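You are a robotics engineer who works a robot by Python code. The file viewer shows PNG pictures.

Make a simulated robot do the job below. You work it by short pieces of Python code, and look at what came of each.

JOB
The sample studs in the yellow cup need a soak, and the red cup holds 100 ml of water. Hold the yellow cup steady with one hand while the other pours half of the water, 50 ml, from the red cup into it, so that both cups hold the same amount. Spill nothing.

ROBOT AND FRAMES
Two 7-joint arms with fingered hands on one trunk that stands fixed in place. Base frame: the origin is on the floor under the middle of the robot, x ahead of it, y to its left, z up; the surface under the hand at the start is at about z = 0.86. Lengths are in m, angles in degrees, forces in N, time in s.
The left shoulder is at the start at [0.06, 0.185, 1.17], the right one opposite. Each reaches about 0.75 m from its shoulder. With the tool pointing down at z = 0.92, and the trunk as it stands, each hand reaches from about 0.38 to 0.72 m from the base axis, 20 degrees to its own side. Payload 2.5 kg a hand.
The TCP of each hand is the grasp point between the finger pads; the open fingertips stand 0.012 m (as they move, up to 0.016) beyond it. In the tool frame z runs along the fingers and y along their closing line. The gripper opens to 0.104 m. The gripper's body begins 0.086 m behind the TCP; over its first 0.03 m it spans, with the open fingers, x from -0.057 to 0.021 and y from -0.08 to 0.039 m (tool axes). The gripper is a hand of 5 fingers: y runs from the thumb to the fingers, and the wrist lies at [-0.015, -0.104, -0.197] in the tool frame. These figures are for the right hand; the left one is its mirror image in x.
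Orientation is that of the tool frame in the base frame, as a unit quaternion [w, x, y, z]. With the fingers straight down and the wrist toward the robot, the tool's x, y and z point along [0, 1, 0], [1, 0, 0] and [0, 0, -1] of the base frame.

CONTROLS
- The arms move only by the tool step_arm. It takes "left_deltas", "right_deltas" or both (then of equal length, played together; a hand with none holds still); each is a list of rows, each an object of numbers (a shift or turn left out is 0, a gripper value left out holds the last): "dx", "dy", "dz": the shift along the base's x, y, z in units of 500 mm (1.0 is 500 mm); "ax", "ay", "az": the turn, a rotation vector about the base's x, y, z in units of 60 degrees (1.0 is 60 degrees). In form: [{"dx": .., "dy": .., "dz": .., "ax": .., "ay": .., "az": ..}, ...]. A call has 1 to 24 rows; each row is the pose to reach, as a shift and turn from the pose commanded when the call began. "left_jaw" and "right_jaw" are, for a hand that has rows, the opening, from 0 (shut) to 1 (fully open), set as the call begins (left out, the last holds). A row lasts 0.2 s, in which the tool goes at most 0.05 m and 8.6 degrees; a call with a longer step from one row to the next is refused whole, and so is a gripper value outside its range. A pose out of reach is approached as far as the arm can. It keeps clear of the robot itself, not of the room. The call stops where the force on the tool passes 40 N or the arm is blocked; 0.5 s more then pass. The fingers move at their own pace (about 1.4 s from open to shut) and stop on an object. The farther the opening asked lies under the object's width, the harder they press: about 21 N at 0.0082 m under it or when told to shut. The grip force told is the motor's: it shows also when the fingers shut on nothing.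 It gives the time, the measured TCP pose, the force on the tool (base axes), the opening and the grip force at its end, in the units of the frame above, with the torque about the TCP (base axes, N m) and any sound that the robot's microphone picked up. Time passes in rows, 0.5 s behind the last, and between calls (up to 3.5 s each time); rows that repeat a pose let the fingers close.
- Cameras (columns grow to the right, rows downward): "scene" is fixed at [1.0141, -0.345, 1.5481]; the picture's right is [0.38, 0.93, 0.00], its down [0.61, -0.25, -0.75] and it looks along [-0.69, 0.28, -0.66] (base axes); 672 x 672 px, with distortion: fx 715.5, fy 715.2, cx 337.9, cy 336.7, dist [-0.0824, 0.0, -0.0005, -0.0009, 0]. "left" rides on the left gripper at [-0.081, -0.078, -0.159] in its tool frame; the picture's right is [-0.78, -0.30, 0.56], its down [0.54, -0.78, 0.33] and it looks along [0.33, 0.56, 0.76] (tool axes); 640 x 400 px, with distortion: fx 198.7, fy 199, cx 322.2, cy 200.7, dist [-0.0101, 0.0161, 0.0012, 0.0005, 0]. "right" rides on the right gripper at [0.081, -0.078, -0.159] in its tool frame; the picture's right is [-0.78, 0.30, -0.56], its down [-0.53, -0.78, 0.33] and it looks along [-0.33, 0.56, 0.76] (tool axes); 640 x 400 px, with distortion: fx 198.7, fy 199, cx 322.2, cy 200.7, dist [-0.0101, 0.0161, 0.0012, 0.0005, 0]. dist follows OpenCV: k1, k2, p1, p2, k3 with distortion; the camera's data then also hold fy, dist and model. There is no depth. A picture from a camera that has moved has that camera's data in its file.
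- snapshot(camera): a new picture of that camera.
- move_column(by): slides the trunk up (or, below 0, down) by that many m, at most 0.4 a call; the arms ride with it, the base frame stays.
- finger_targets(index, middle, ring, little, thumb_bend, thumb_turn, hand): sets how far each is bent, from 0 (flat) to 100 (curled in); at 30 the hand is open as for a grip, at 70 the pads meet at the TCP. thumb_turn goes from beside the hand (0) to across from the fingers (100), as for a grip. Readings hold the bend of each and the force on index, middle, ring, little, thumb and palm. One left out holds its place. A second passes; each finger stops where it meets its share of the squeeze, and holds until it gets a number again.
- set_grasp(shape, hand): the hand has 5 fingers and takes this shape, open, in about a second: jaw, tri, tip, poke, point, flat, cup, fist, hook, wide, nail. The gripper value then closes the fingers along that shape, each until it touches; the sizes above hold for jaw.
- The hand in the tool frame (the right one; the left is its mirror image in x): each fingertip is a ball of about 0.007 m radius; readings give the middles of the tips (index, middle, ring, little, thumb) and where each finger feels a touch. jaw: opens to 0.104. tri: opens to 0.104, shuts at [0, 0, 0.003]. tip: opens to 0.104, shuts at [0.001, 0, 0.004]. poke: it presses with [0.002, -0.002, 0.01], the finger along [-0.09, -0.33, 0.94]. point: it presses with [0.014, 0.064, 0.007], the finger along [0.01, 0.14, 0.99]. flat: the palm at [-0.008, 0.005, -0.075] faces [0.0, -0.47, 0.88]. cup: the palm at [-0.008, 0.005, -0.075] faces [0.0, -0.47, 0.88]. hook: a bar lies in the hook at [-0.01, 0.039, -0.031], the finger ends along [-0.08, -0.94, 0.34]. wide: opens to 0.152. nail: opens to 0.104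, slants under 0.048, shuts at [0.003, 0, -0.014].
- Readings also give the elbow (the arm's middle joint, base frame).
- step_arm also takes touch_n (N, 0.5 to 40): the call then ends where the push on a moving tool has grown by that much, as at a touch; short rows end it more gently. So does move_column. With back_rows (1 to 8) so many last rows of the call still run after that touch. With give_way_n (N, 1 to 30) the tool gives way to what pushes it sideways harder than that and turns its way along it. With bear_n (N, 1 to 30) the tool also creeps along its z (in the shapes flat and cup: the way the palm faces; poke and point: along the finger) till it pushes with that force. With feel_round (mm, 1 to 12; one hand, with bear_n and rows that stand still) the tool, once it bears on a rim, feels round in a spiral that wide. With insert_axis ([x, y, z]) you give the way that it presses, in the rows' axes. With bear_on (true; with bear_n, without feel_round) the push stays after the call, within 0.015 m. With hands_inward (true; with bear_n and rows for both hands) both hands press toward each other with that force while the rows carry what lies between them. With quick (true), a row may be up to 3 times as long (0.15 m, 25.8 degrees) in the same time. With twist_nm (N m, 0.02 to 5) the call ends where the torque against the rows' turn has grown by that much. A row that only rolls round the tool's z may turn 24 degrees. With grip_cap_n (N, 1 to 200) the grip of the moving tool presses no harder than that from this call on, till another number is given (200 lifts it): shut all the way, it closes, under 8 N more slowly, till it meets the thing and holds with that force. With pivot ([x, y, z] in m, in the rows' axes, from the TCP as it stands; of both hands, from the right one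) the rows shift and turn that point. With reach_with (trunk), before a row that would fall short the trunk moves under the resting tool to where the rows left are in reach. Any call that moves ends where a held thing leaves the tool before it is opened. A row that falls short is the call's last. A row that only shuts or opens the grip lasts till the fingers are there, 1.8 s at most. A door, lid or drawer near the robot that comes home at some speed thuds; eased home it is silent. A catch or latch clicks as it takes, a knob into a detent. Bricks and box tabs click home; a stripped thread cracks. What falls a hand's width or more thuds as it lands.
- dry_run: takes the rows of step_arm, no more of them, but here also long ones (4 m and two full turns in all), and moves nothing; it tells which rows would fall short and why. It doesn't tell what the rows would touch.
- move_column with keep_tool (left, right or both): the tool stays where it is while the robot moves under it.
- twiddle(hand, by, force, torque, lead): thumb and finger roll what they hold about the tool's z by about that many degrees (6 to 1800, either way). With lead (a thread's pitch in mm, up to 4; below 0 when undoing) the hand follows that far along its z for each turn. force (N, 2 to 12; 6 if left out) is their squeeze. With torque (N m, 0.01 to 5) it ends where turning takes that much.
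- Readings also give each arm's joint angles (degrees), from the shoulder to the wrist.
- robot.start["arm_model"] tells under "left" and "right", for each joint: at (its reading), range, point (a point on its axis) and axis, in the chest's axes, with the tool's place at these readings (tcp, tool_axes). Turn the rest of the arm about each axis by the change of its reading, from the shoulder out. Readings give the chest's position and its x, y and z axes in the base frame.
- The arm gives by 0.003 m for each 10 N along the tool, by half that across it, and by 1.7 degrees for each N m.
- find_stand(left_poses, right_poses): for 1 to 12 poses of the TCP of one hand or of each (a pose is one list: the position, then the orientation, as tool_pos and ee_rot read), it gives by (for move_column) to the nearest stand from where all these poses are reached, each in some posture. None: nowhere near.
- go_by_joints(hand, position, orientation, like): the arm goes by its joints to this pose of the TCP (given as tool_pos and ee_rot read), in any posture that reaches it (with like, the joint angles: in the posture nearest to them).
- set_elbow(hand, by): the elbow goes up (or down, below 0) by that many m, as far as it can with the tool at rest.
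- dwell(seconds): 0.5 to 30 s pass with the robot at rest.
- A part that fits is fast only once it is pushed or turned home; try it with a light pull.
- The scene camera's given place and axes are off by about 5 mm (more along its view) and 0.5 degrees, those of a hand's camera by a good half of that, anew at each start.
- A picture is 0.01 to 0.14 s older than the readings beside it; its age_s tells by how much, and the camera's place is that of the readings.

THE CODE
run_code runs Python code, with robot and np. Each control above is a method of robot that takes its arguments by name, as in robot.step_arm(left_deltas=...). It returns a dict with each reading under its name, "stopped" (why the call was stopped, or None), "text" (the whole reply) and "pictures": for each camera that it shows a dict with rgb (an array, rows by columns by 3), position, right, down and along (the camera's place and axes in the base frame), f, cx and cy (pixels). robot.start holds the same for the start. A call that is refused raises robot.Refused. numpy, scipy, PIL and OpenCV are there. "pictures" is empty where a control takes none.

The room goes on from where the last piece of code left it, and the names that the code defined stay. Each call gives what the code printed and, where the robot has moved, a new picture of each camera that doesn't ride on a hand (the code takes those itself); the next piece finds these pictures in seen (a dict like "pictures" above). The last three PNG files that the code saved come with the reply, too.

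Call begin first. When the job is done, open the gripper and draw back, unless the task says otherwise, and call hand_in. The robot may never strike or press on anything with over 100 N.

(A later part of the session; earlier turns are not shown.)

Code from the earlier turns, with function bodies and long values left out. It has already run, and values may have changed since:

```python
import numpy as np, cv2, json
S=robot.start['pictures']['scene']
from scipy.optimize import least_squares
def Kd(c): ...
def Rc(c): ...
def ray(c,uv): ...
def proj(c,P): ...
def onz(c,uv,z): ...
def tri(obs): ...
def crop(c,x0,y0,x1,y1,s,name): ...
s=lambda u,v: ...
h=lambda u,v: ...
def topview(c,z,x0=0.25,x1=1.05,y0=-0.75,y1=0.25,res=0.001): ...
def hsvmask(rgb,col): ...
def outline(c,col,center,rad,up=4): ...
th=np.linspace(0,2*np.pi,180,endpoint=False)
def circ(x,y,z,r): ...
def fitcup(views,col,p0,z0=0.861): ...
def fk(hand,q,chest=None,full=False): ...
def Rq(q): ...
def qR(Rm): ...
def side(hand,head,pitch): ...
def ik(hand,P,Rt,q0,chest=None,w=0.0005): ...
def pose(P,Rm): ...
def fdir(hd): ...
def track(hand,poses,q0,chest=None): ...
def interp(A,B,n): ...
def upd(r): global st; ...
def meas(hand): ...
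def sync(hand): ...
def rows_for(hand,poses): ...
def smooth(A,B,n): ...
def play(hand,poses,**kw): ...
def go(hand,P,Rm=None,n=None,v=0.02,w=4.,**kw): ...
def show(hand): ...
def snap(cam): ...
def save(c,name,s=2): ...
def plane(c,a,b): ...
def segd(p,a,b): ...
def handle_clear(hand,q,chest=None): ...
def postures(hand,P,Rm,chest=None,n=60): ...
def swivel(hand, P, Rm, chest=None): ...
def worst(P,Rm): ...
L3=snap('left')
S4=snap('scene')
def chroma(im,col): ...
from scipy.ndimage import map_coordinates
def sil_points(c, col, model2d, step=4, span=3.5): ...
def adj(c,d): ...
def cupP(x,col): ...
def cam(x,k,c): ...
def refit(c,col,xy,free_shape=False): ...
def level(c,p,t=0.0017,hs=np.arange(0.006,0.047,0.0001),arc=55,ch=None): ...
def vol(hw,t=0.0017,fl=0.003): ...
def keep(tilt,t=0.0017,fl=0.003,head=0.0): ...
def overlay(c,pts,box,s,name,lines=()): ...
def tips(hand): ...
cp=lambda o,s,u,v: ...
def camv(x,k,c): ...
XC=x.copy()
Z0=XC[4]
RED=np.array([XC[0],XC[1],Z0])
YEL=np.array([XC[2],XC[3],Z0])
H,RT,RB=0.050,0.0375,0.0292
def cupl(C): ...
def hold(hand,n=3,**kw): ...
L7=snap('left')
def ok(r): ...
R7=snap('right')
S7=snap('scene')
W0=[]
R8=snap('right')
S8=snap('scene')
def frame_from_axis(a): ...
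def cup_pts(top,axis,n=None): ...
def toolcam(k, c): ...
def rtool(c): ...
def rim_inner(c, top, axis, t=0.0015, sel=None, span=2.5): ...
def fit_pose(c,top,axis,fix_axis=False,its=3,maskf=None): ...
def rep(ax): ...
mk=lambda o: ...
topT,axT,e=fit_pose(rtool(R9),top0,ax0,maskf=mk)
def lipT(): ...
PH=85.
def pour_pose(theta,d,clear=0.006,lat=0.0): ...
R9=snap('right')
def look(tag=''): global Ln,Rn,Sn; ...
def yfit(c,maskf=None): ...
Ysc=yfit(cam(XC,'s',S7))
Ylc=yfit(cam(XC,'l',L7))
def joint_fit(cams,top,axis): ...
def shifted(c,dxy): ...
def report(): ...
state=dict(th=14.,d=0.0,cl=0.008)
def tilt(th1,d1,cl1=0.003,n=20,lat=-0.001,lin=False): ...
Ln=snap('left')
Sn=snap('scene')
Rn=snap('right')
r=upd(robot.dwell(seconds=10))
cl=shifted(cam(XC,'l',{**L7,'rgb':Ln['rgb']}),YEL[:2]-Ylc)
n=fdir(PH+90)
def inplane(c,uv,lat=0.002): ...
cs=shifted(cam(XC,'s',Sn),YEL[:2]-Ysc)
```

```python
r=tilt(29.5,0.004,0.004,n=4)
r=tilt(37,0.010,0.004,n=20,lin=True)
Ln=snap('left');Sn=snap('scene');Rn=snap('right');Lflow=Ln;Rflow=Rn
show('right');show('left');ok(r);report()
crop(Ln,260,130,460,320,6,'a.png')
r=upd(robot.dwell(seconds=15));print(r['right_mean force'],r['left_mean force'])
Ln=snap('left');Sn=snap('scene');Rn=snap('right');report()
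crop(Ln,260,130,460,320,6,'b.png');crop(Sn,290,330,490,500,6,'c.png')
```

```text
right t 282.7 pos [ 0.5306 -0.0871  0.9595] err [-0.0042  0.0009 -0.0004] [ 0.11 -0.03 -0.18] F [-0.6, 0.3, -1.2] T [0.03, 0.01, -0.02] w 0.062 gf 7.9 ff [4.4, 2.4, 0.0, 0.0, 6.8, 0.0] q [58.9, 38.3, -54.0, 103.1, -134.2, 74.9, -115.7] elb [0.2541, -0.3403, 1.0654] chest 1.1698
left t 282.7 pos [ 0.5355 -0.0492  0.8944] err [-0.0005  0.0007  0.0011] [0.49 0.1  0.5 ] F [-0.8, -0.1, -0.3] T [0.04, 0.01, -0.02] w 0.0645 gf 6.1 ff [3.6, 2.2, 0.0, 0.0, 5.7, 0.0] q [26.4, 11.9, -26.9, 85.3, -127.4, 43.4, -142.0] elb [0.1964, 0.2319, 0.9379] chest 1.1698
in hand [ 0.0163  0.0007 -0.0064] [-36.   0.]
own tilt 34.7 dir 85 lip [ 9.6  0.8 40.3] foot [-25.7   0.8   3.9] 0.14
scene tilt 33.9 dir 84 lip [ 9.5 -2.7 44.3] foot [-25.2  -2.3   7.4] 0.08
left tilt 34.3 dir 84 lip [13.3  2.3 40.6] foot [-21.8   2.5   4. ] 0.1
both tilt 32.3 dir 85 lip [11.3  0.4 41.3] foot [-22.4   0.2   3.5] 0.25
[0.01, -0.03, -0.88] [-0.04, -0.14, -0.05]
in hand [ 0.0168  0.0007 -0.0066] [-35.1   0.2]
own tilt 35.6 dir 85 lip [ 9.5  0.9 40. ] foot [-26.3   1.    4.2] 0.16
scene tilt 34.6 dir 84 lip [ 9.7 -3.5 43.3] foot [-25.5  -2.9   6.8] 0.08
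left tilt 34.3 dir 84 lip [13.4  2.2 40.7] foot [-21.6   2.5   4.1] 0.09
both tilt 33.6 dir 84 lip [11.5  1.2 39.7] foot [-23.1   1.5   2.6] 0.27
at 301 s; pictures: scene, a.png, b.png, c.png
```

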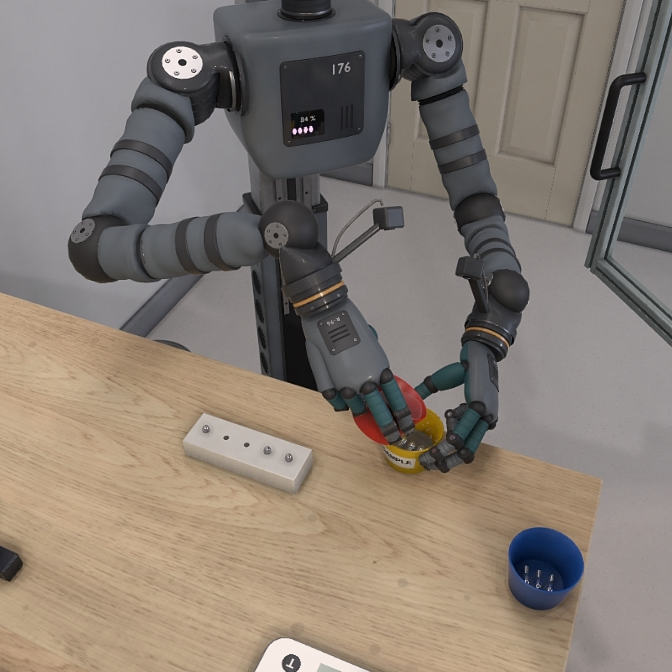

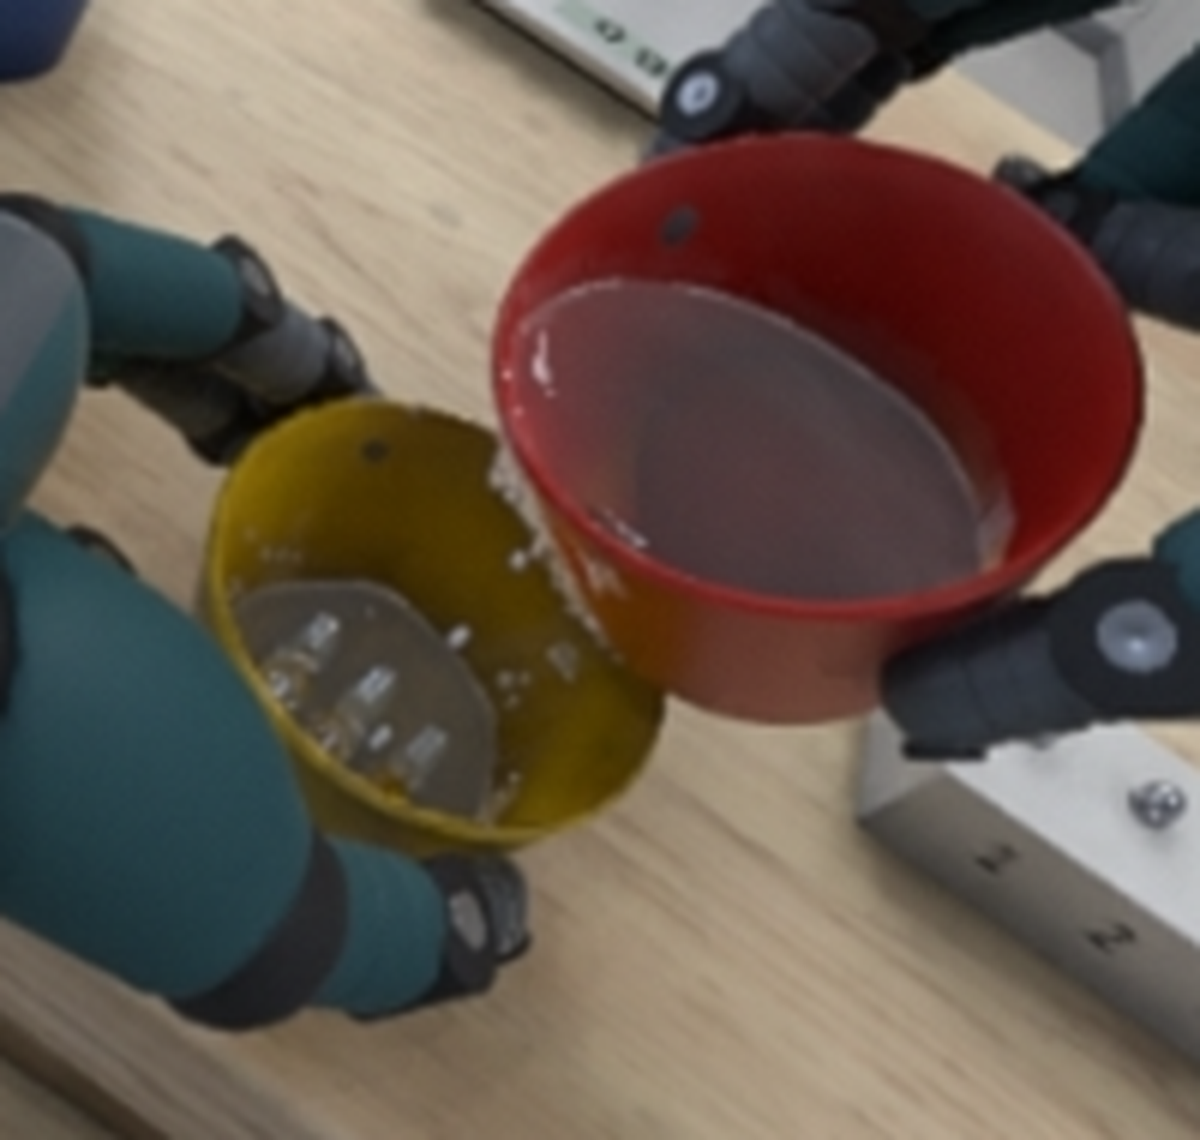

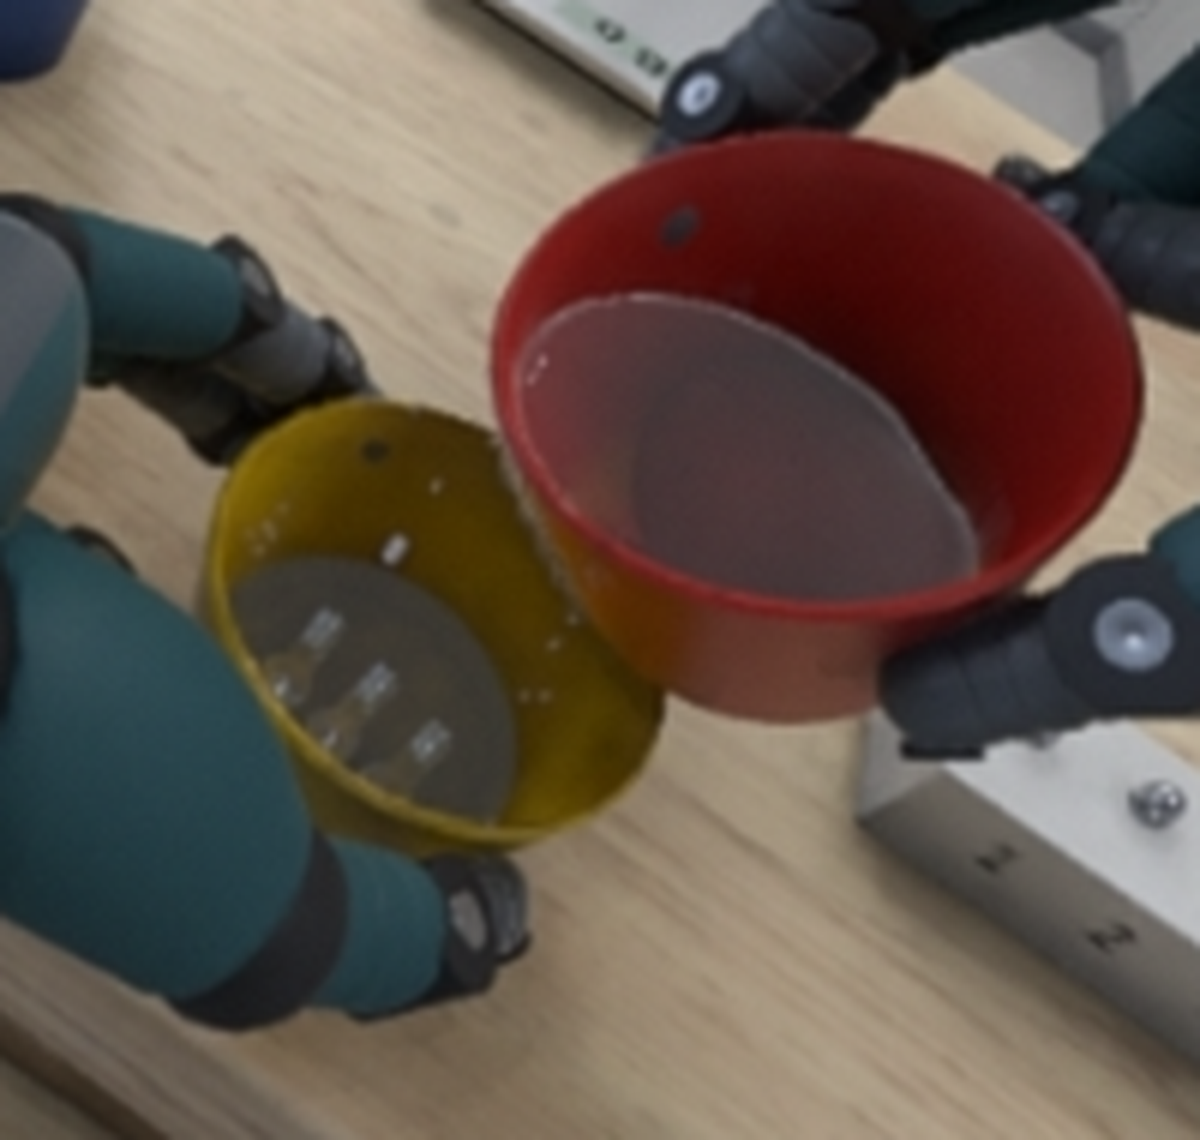

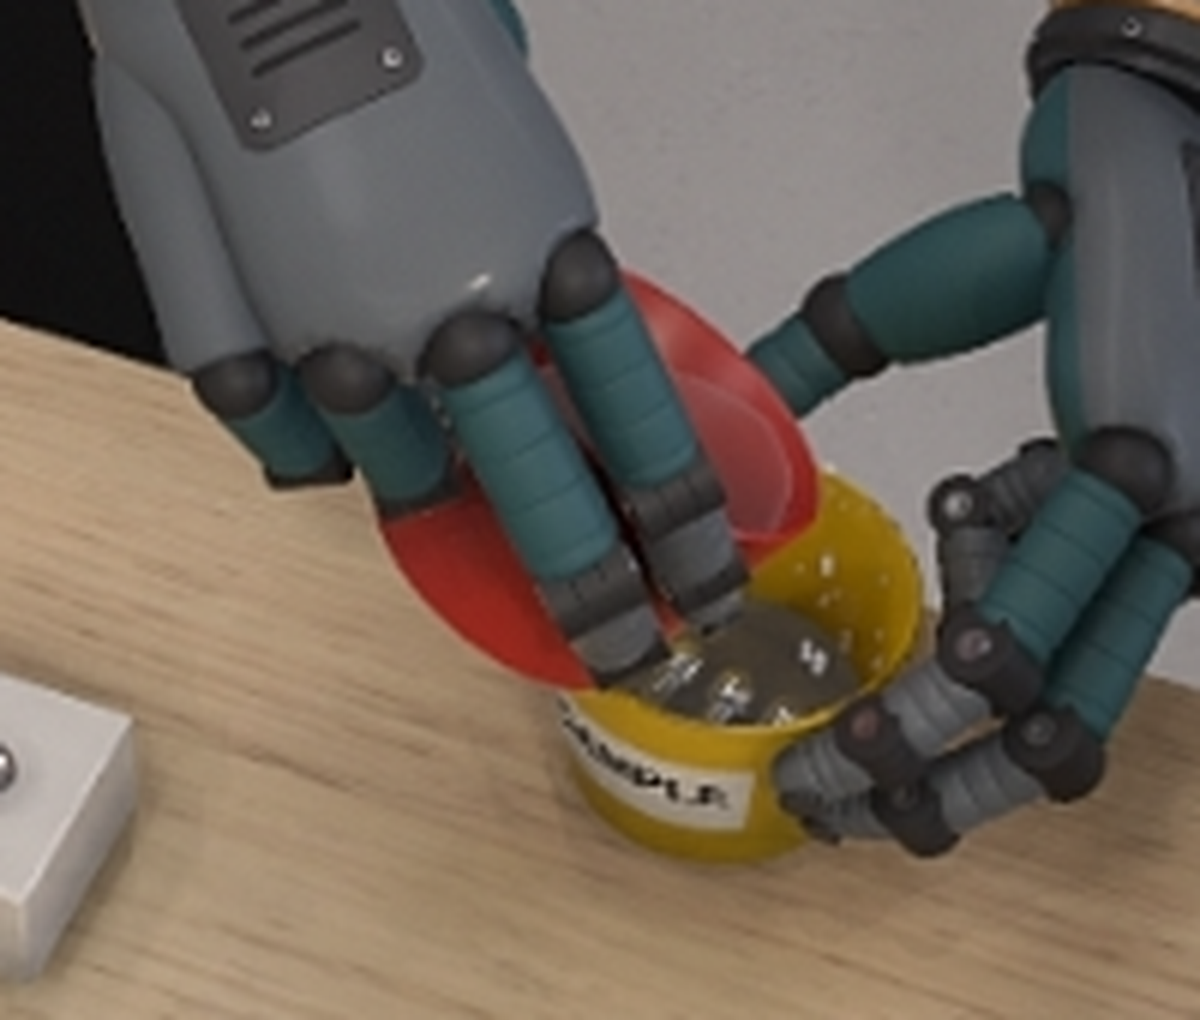

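```python
def V(hw): return vol(hw,0.0015,0.0015)
def ylevel(Ln,Sn,draw=True):
    cl=cam(XC,'l',{**L7,'rgb':Ln['rgb']});cs=cam(XC,'s',Sn);out=[]
    for nm,c,xy in [('left',cl,Ylc),('scene',cs,Ysc)]:
        p=np.r_[xy,H,RT,RB];hw,prof,hs=level(c,p,t=0.0015,hs=np.arange(0.003,0.035,0.0001),arc=40 if nm=='left' else 25);out.append(hw)
        print(nm,'level',round(hw*1000,2),'ml',round(V(hw),1))
    if draw:
        hw=out[0];overlay(cl,[],(285,185,385,280),10,'a.png',[circ(*Ylc,Z0+hw,RB+(RT-RB)*hw/H-0.0015),circ(*Ylc,Z0+H,RT)])
    return out
ylevel(Ln,Sn)
Wt=[]
for i in range(2):
    r=upd(robot.dwell(seconds=15));print(r['time'],r['right_mean force']);Ln=snap('left');Sn=snap('scene');ylevel(Ln,Sn)
print(W0,np.mean(W0))
Rn=snap('right');crop(Rn,200,140,380,330,6,'b.png')
```

```text
left level 15.74 ml 38.0
scene level 25.72 ml 68.4
315.8 [0.01, 0.1, -0.86]
left level 16.05 ml 38.9
scene level 26.13 ml 69.7
330.8 [-0.05, -0.01, -0.82]
left level 16.45 ml 40.0
scene level 25.64 ml 68.1
[-1.17, -1.09, -1.13, -1.15, -1.14, -1.15] -1.138333333333333
at 331 s; pictures: scene, a.png, b.png
```

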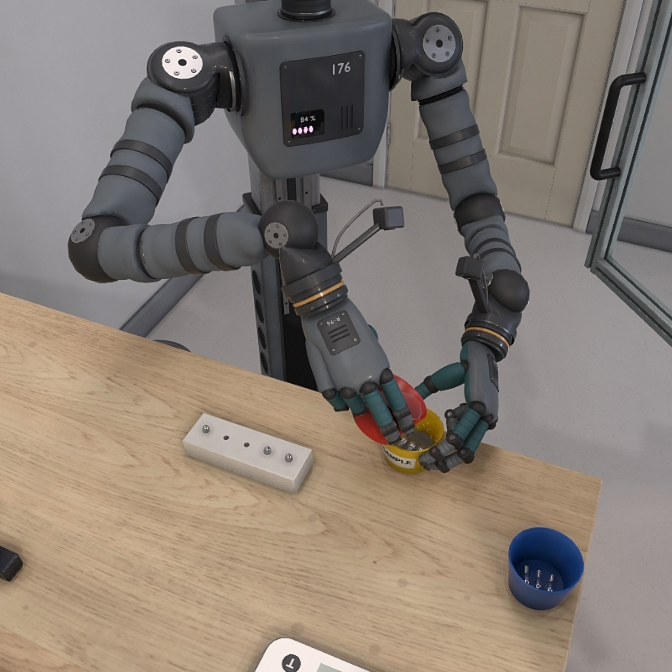

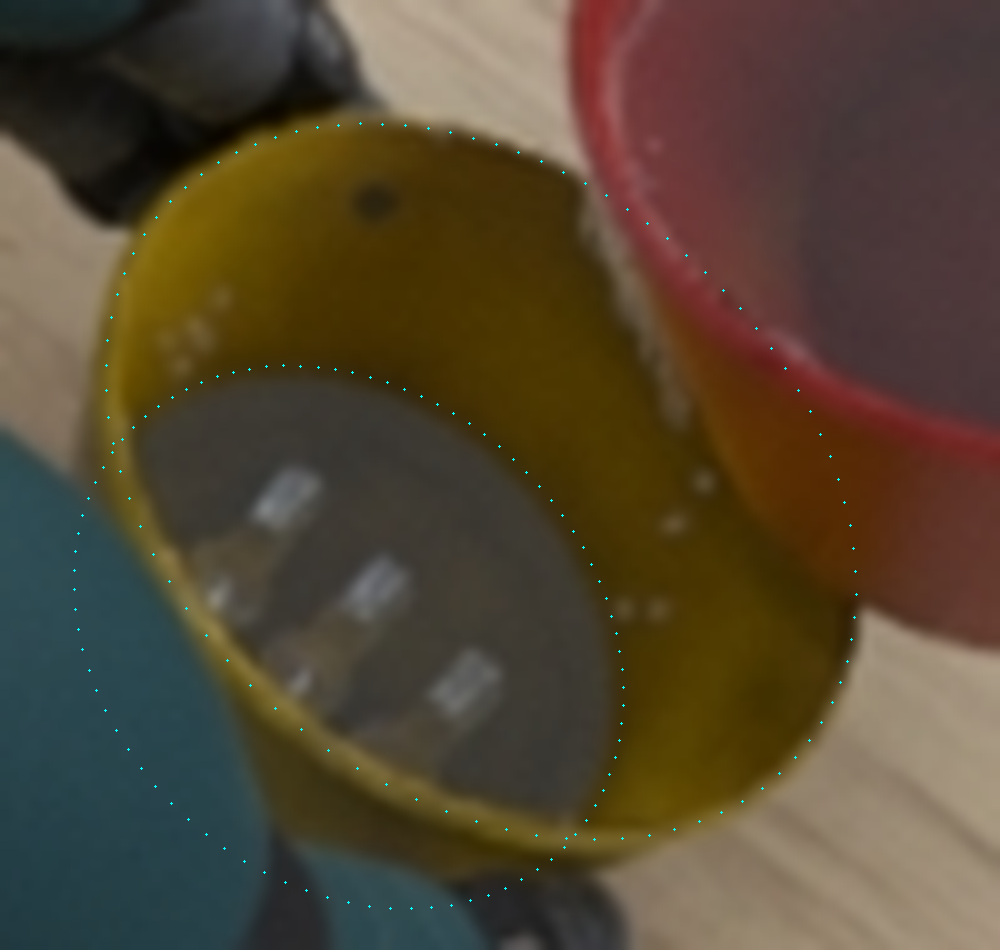

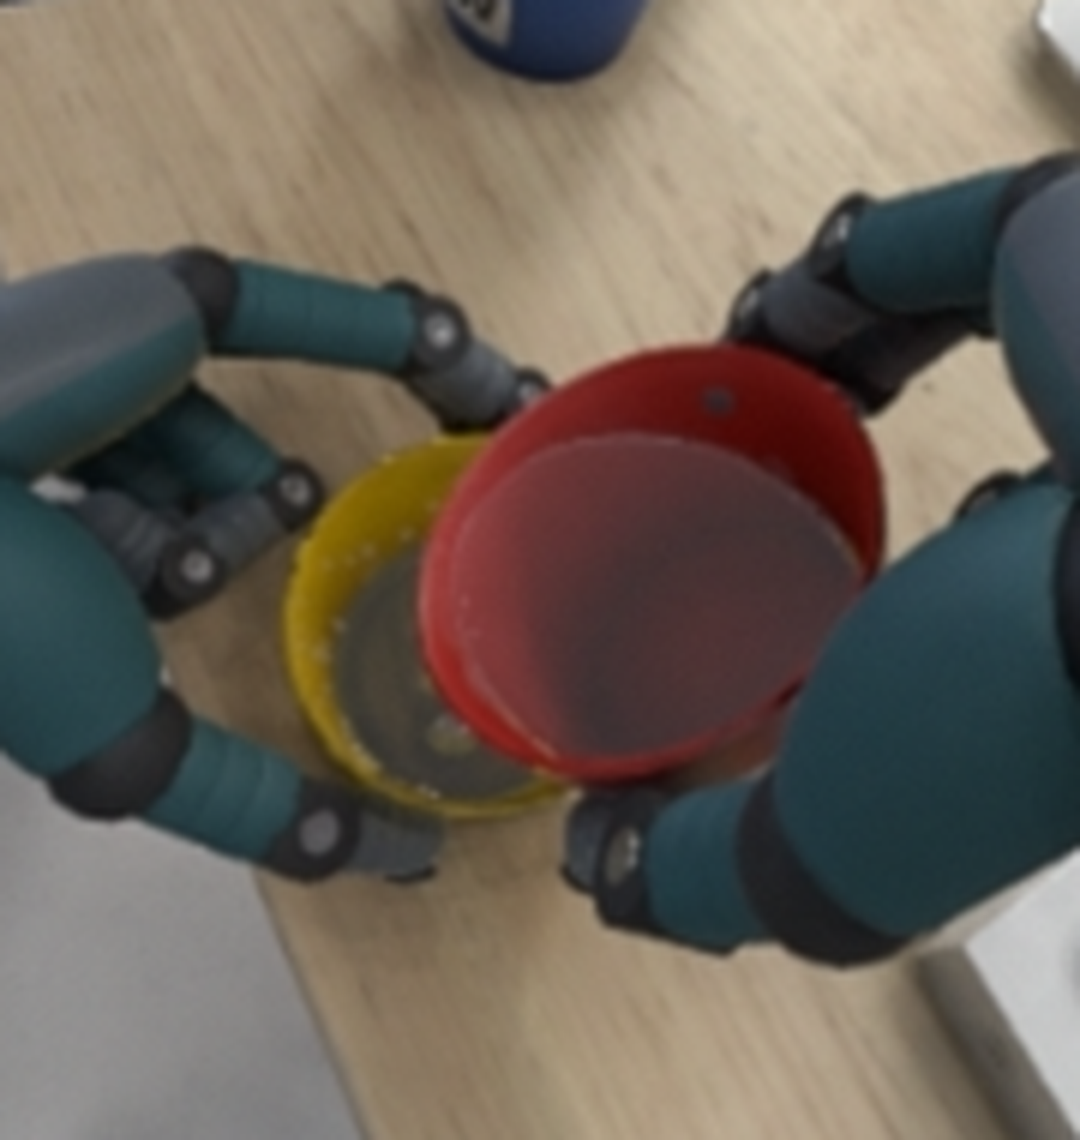

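```python
Lm1,Rm1=Ln,Rn
r=tilt(20,0.006,0.005,n=10);ok(r)
r=tilt(1.0,-0.002,0.008,n=16);show('right');show('left');ok(r)
Wa=[]
for i in range(3):
    r=upd(robot.dwell(seconds=20));print(r['time'],r['right_mean force']);Wa.append(r['right_mean force'][2])
look();report();print('poured by weight',(np.mean(Wa)-np.mean(W0))/9.81*1000)
```

```text
right t 336.3 pos [ 0.5303 -0.0978  0.9505] err [-0.0035  0.0006 -0.0003] [-0.33  0.03 -0.11] F [-0.4, -0.1, -1.2] T [0.0, 0.05, 0.01] w 0.063 gf 7.2 ff [4.2, 2.8, 0.0, 0.1, 6.6, 0.1] q [37.3, 49.0, -41.4, 98.4, -106.7, 36.0, -128.9] elb [0.1847, -0.3794, 1.0279] chest 1.1698
left t 336.3 pos [ 0.5355 -0.0496  0.8943] err [-0.0005  0.0003  0.001 ] [0.49 0.1  0.5 ] F [0.1, -0.7, -0.4] T [-0.01, 0.0, -0.01] w 0.0645 gf 5.4 ff [3.6, 2.3, 0.0, 0.0, 5.6, 0.0] q [26.5, 11.9, -27.0, 85.2, -127.3, 43.4, -142.1] elb [0.1944, 0.2318, 0.9396] chest 1.1698
356.3 [0.06, 0.03, -0.89]
376.3 [0.02, -0.03, -0.82]
396.3 [0.0, -0.02, -0.9]
in hand [ 0.0169  0.0006 -0.0074] [-36.    0.6]
own tilt 1.0 dir -64 lip [-74.  -19.6  58.8] foot [-66.1 -14.8   8.9] 0.16
scene tilt 2.2 dir -102 lip [-79.4  -0.2  62.9] foot [-69.3  -1.5  13.2] 0.16
left tilt 1.9 dir -91 lip [-74.7  -0.7  58.5] foot [-64.8  -0.2   8.8] 0.18
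both tilt 1.5 dir -145 lip [-61.6  30.1  57.4] foot [-55.5  22.6   7.7] 0.4
poured by weight 27.353041114508965
at 396 s; pictures: scene, a.png, b.png, c.png
```

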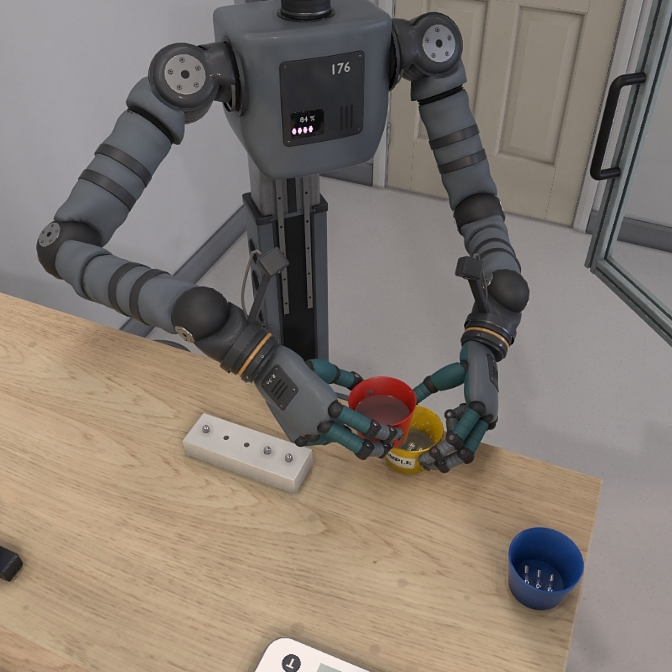

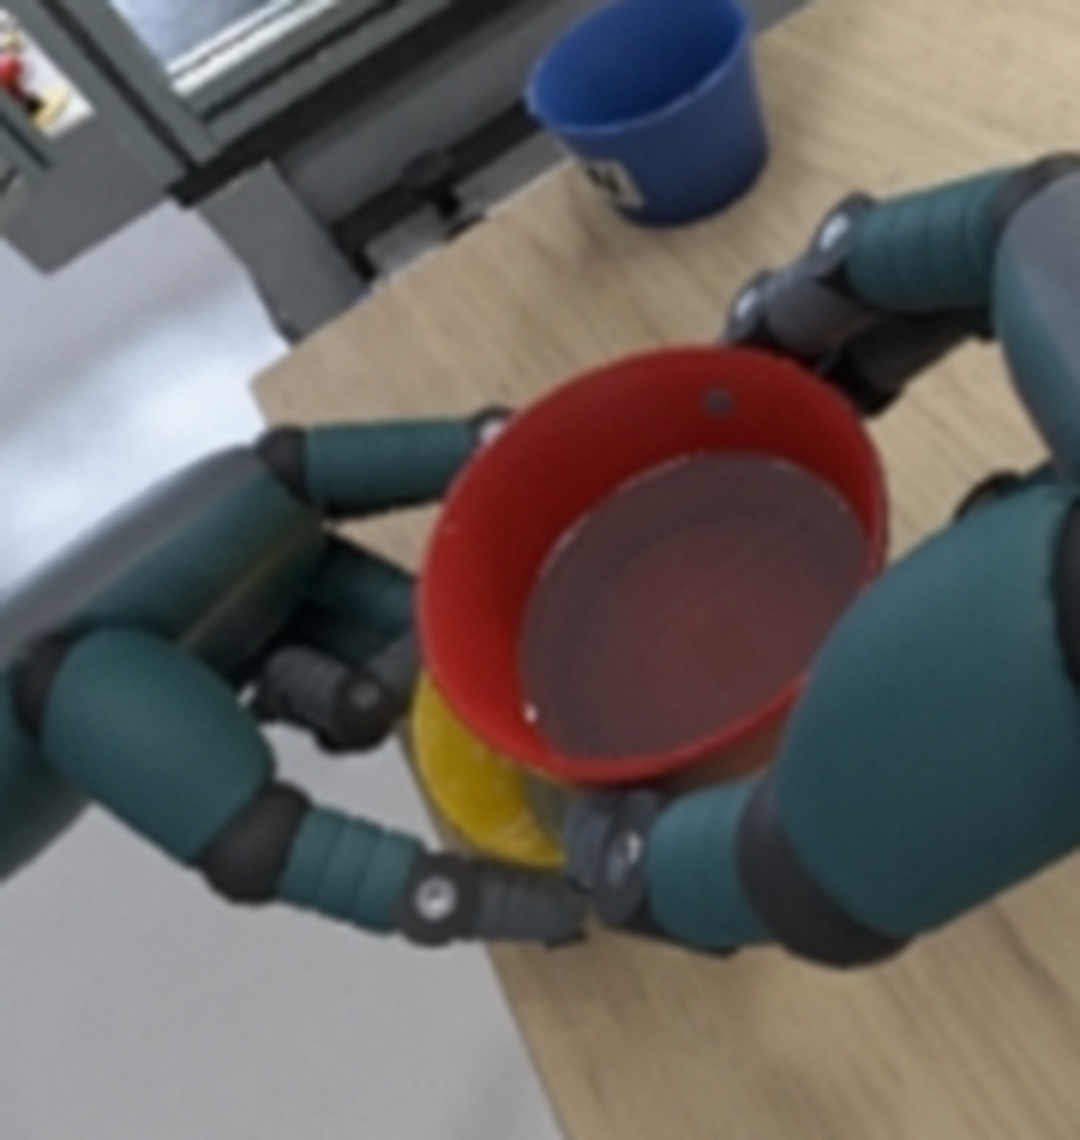

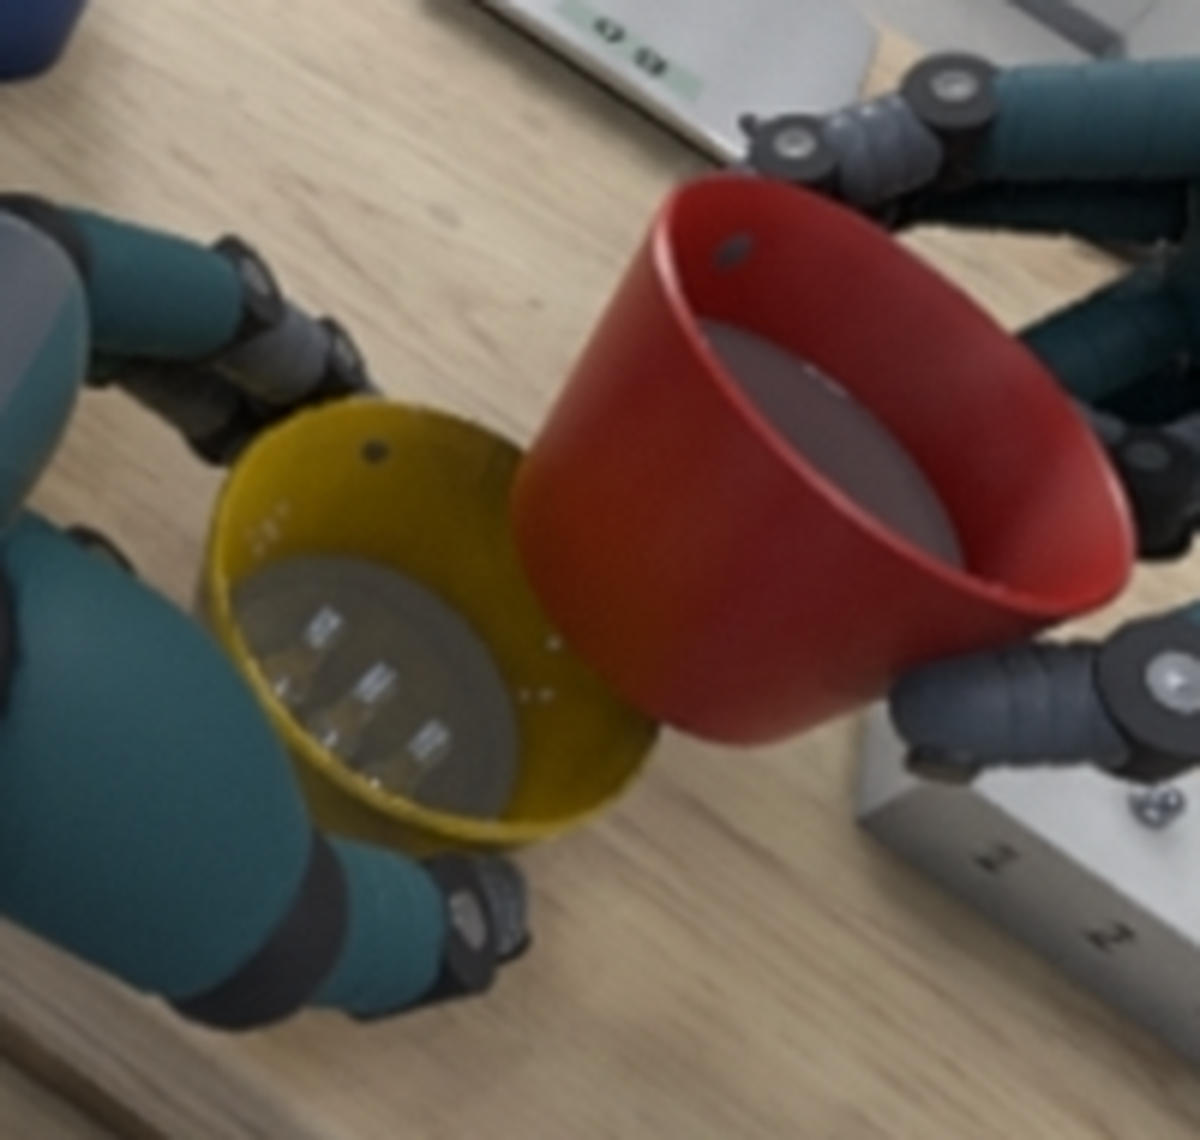

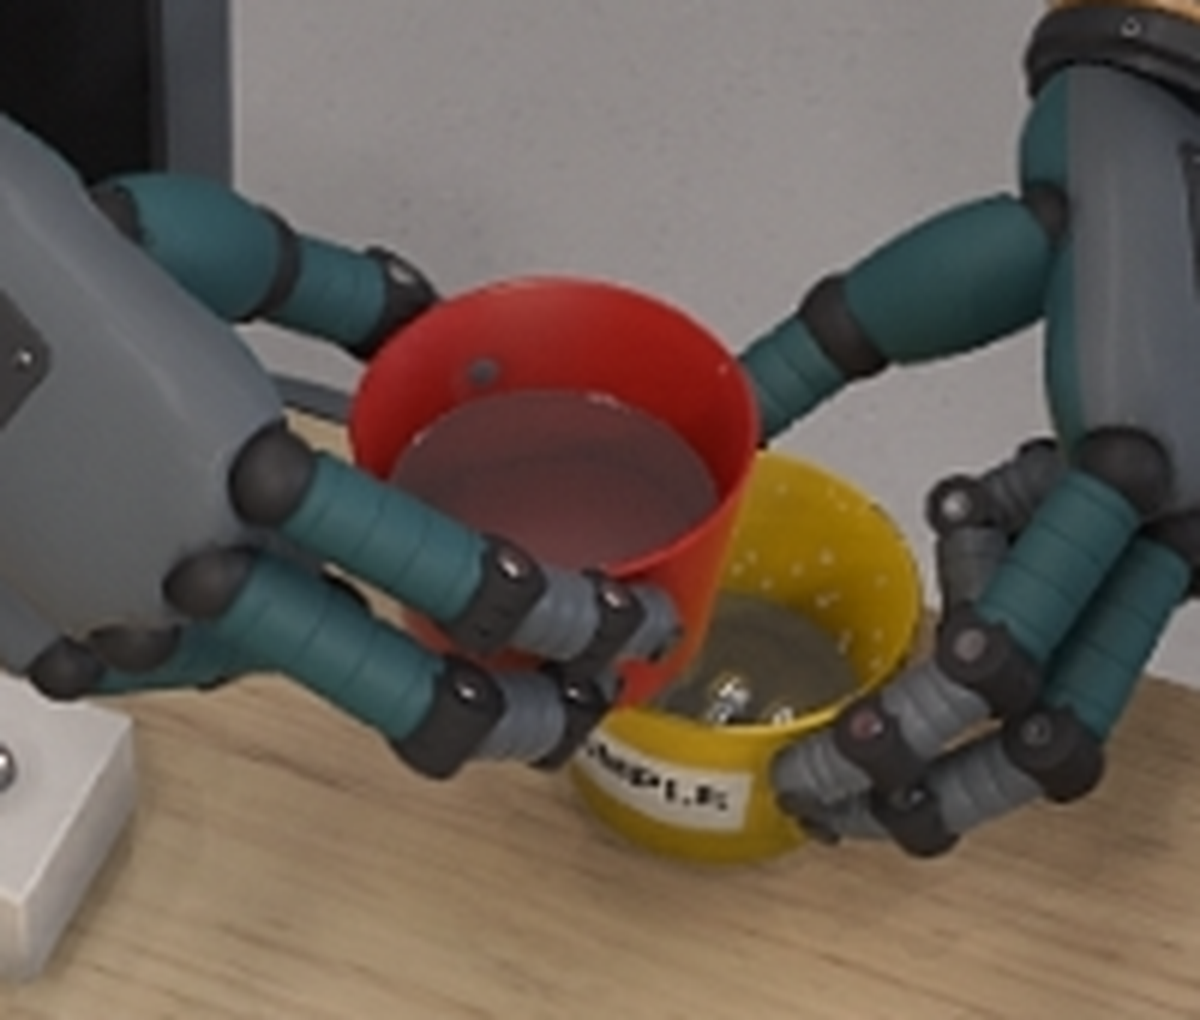

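```python
def wl(top,axis,hw,az,t=0.0015):
    F=frame_from_axis(axis);bot=top-H*F[:,2];zw=(bot+hw*F[:,2])[2]
    u=np.c_[np.cos(az),np.sin(az),0*az];u=u-np.outer(u@F[:,2],F[:,2]);u/=np.linalg.norm(u,axis=1,keepdims=True)
    k=(RT-RB)/H;hh=(zw-bot[2]-(RB-t)*u[:,2])/(F[2,2]+k*u[:,2])
    return bot+hh[:,None]*F[:,2]+((RB-t)+k*hh)[:,None]*u
def level2(c,top,axis,col,arc=(-45,45),lo=0.005,hi=0.044):
    v=top[:2]-c['position'][:2];az=np.arctan2(v[1],v[0])+np.radians(np.linspace(*arc,50))
    f=c['rgb'].astype(float);g=f[...,0]-f[...,1] if col=='red' else (f[...,0]+f[...,1])/2-f[...,2]
    hs=np.arange(lo,hi,0.0001);M=[]
    for hh in hs:
        uv=proj(c,wl(top,axis,hh,az));M.append(map_coordinates(g,[uv[:,1],uv[:,0]],order=1))
    prof=np.median(M,axis=1);d=prof[16:]-prof[:-16];hm=(hs[:-16]+hs[16:])/2;k=np.argmax(d)
    w=np.clip(d-0.5*d[k],0,None)*(np.abs(hm-hm[k])<0.004)
    return (w*hm).sum()/w.sum()
UP=np.array([0,0,1.])
def own_world(c):
    # right camera picture: cup pose in the world as seen by that very camera
    cw=cam(XC,'r',c);ct=rtool(c);t_,a_,e=fit_pose(ct,topT,axT,maskf=mk)
    Rw=Rc(cw).T@Rc(ct);return cw,cw['position']+Rw@(t_-ct['position']),Rw@a_
def redlev(Rn=None,Ln=None,Sn=None,g=None):
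    out={}
    if Rn is not None:
        cw,t,a=own_world(Rn);out['own']=level2(cw,t,a,'red');g=(t,a)
    for nm,c in [('left',None if Ln is None else cam(XC,'l',Ln)),('scene',None if Sn is None else cam(XC,'s',Sn))]:
        if c is None: continue
        t,a,e=joint_fit([c],*g);out[nm]=level2(c,t,a,'red',arc=(-35,35))
    print({k:(round(v*1000,2),round(float(V(v)),1)) for k,v in out.items()});return out
print('100 ml references');redlev(R7,None,S7);redlev(R8,None,S8);redlev(R9);redlev(None,None,S4,(RED+[0,0,H],UP));redlev(None,None,S,(RED+[0,0,H],UP))
print('now');redlev(Rn,Ln,Sn)
def yfit3(c,maskf=None):
    p=np.r_[YEL[:2],Z0]
    PP=lambda p:np.r_[circ(p[0],p[1],p[2]+H,RT),circ(p[0],p[1],p[2],RB)]
    for it in range(3):
        o=sil_points(c,'yel',proj(c,PP(p)),step=2,span=4.5 if it==0 else 2.5)
        if maskf is not None:o=o[maskf(o)]
        r=least_squares(lambda q:(proj(c,PP(q))@o[:,2:].T).max(0)-(o[:,:2]*o[:,2:]).sum(1),p,loss='cauchy',f_scale=0.3,x_scale=0.001);p=r.x
    return p,np.median(np.abs(r.fun))
Yl3,e=yfit3(cam(XC,'l',L7));print(Yl3,e);Ys3,e=yfit3(cam(XC,'s',S7));print(Ys3,e)
def yellev(Ln,Sn=None,arc=(-45,-5)):
    cl=cam(XC,'l',{**L7,'rgb':Ln['rgb']});o=[level2(cl,Yl3+[0,0,H],UP,'yel',hi=0.035),level2(cl,np.r_[Ylc,Z0+H],UP,'yel',hi=0.035)]
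    if Sn is not None:o.append(level2(cam(XC,'s',Sn),Ys3+[0,0,H],UP,'yel',arc=arc,hi=0.035))
    print('yellow',[(round(v*1000,2),round(float(V(v)),1)) for v in o]);return o
o=yellev(Ln,Sn);yellev(Lm1)
overlay(cam(XC,'l',{**L7,'rgb':Ln['rgb']}),[],(285,185,385,280),10,'a.png',[wl(Yl3+[0,0,H],UP,o[0],th),circ(*Yl3[:2],Yl3[2]+H,RT)])
```

```text
100 ml references
{'own': (np.float64(34.72), 98.7), 'scene': (np.float64(34.1), 96.5)}
{'own': (np.float64(34.17), 96.7), 'scene': (np.float64(34.11), 96.5)}
{'own': (np.float64(34.74), 98.7)}
{'scene': (np.float64(34.14), 96.6)}
{'scene': (np.float64(34.07), 96.4)}
now
{'own': (np.float64(26.31), 70.3), 'left': (np.float64(26.34), 70.4), 'scene': (np.float64(26.05), 69.5)}
[ 0.5358 -0.051   0.8611] 0.08390805029131343
[ 0.5368 -0.0534  0.862 ] 0.2158799552413484
yellow [(np.float64(15.81), 38.2), (np.float64(15.44), 37.1), (np.float64(14.78), 35.2)]
yellow [(np.float64(15.56), 37.5), (np.float64(15.21), 36.4)]
at 396 s; pictures: a.png
```

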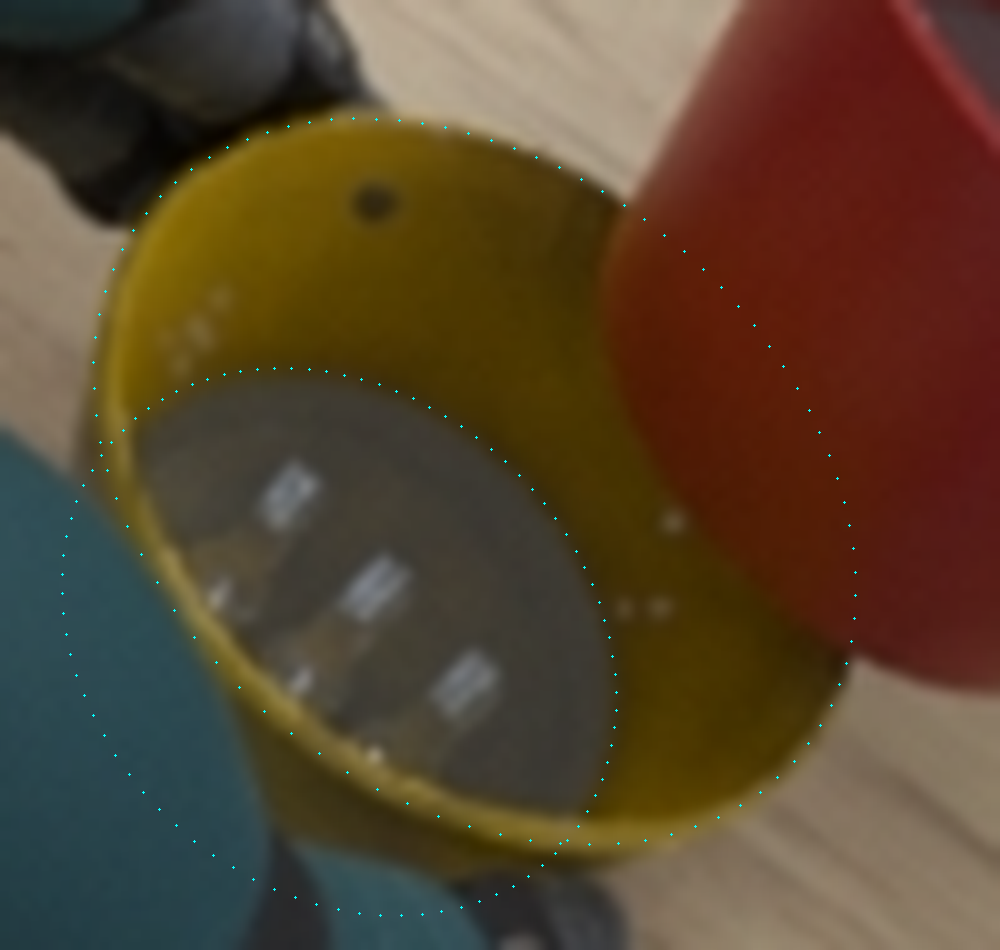

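```python
def floorprof(c,top,arc=(-45,45),ch=None):
    v=top[:2]-c['position'][:2];az=np.arctan2(v[1],v[0])+np.radians(np.linspace(*arc,50))
    f=c['rgb'].astype(float);hs=np.arange(-0.004,0.014,0.001);out=[]
    for hh in hs:
        uv=proj(c,wl(top,UP,hh,az));out.append([np.mean(map_coordinates(f[...,k],[uv[:,1],uv[:,0]],order=1)) for k in range(3)])
    return hs,np.array(out)
for nm,c,p in [('L7',cam(XC,'l',L7),Yl3),('S7',cam(XC,'s',S7),Ys3)]:
    hs,o=floorprof(c,p+[0,0,H]);print(nm);print((hs*1000).round());print(o.T.round())
c=cam(XC,'l',L3);p,e=yfit3(c);hs,o=floorprof(c,p+[0,0,H],(60,200));print(p,e);print(o.T.round())
overlay(c,[],(195,290,280,380),11,'a.png',[wl(p+[0,0,H],UP,0.002,th),circ(*p[:2],p[2]+H,RT)])
overlay(cam(XC,'l',L7),[],(285,185,385,280),10,'b.png',[wl(Yl3+[0,0,H],UP,0.002,th),circ(*Yl3[:2],Yl3[2]+H,RT)])
crop(S,500,520,590,615,10,'c.png')
```

```text
L7
[-4. -3. -2. -1.  0.  1.  2.  3.  4.  5.  6.  7.  8.  9. 10. 11. 12. 13.]
[[83. 81. 78. 74. 72. 70. 68. 63. 59. 58. 60. 62. 64. 66. 68. 70. 72. 74.]
 [70. 68. 64. 60. 59. 57. 54. 49. 45. 44. 46. 48. 49. 51. 52. 54. 55. 57.]
 [23. 18. 13.  8.  5.  4.  3.  1.  0.  0.  0.  1.  1.  1.  1.  2.  2.  2.]]
S7
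[-4. -3. -2. -1.  0.  1.  2.  3.  4.  5.  6.  7.  8.  9. 10. 11. 12. 13.]
[[ 91.  90.  88.  85.  81.  79.  77.  76.  77.  80.  83.  87.  90.  93.  97. 101. 105. 108.]
 [ 72.  71.  69.  65.  62.  60.  58.  56.  57.  59.  62.  64.  67.  69.  72.  76.  78.  81.]
 [ 23.  20.  15.  10.   6.   4.   3.   1.   2.   2.   3.   3.   3.   4.   4.   5.   5.   6.]]
[ 0.5355 -0.05    0.8607] 0.09683614487219927
[[ 91.  92.  93.  94.  95.  96.  97.  98.  99. 100. 101. 103. 104. 105. 107. 108. 110. 111.]
 [ 75.  76.  77.  77.  78.  79.  79.  80.  81.  81.  82.  83.  84.  85.  86.  87.  88.  89.]
 [ 30.  29.  28.  27.  26.  25.  24.  23.  22.  21.  19.  18.  18.  17.  16.  16.  16.  15.]]
at 396 s; pictures: a.png, b.png, c.png
```

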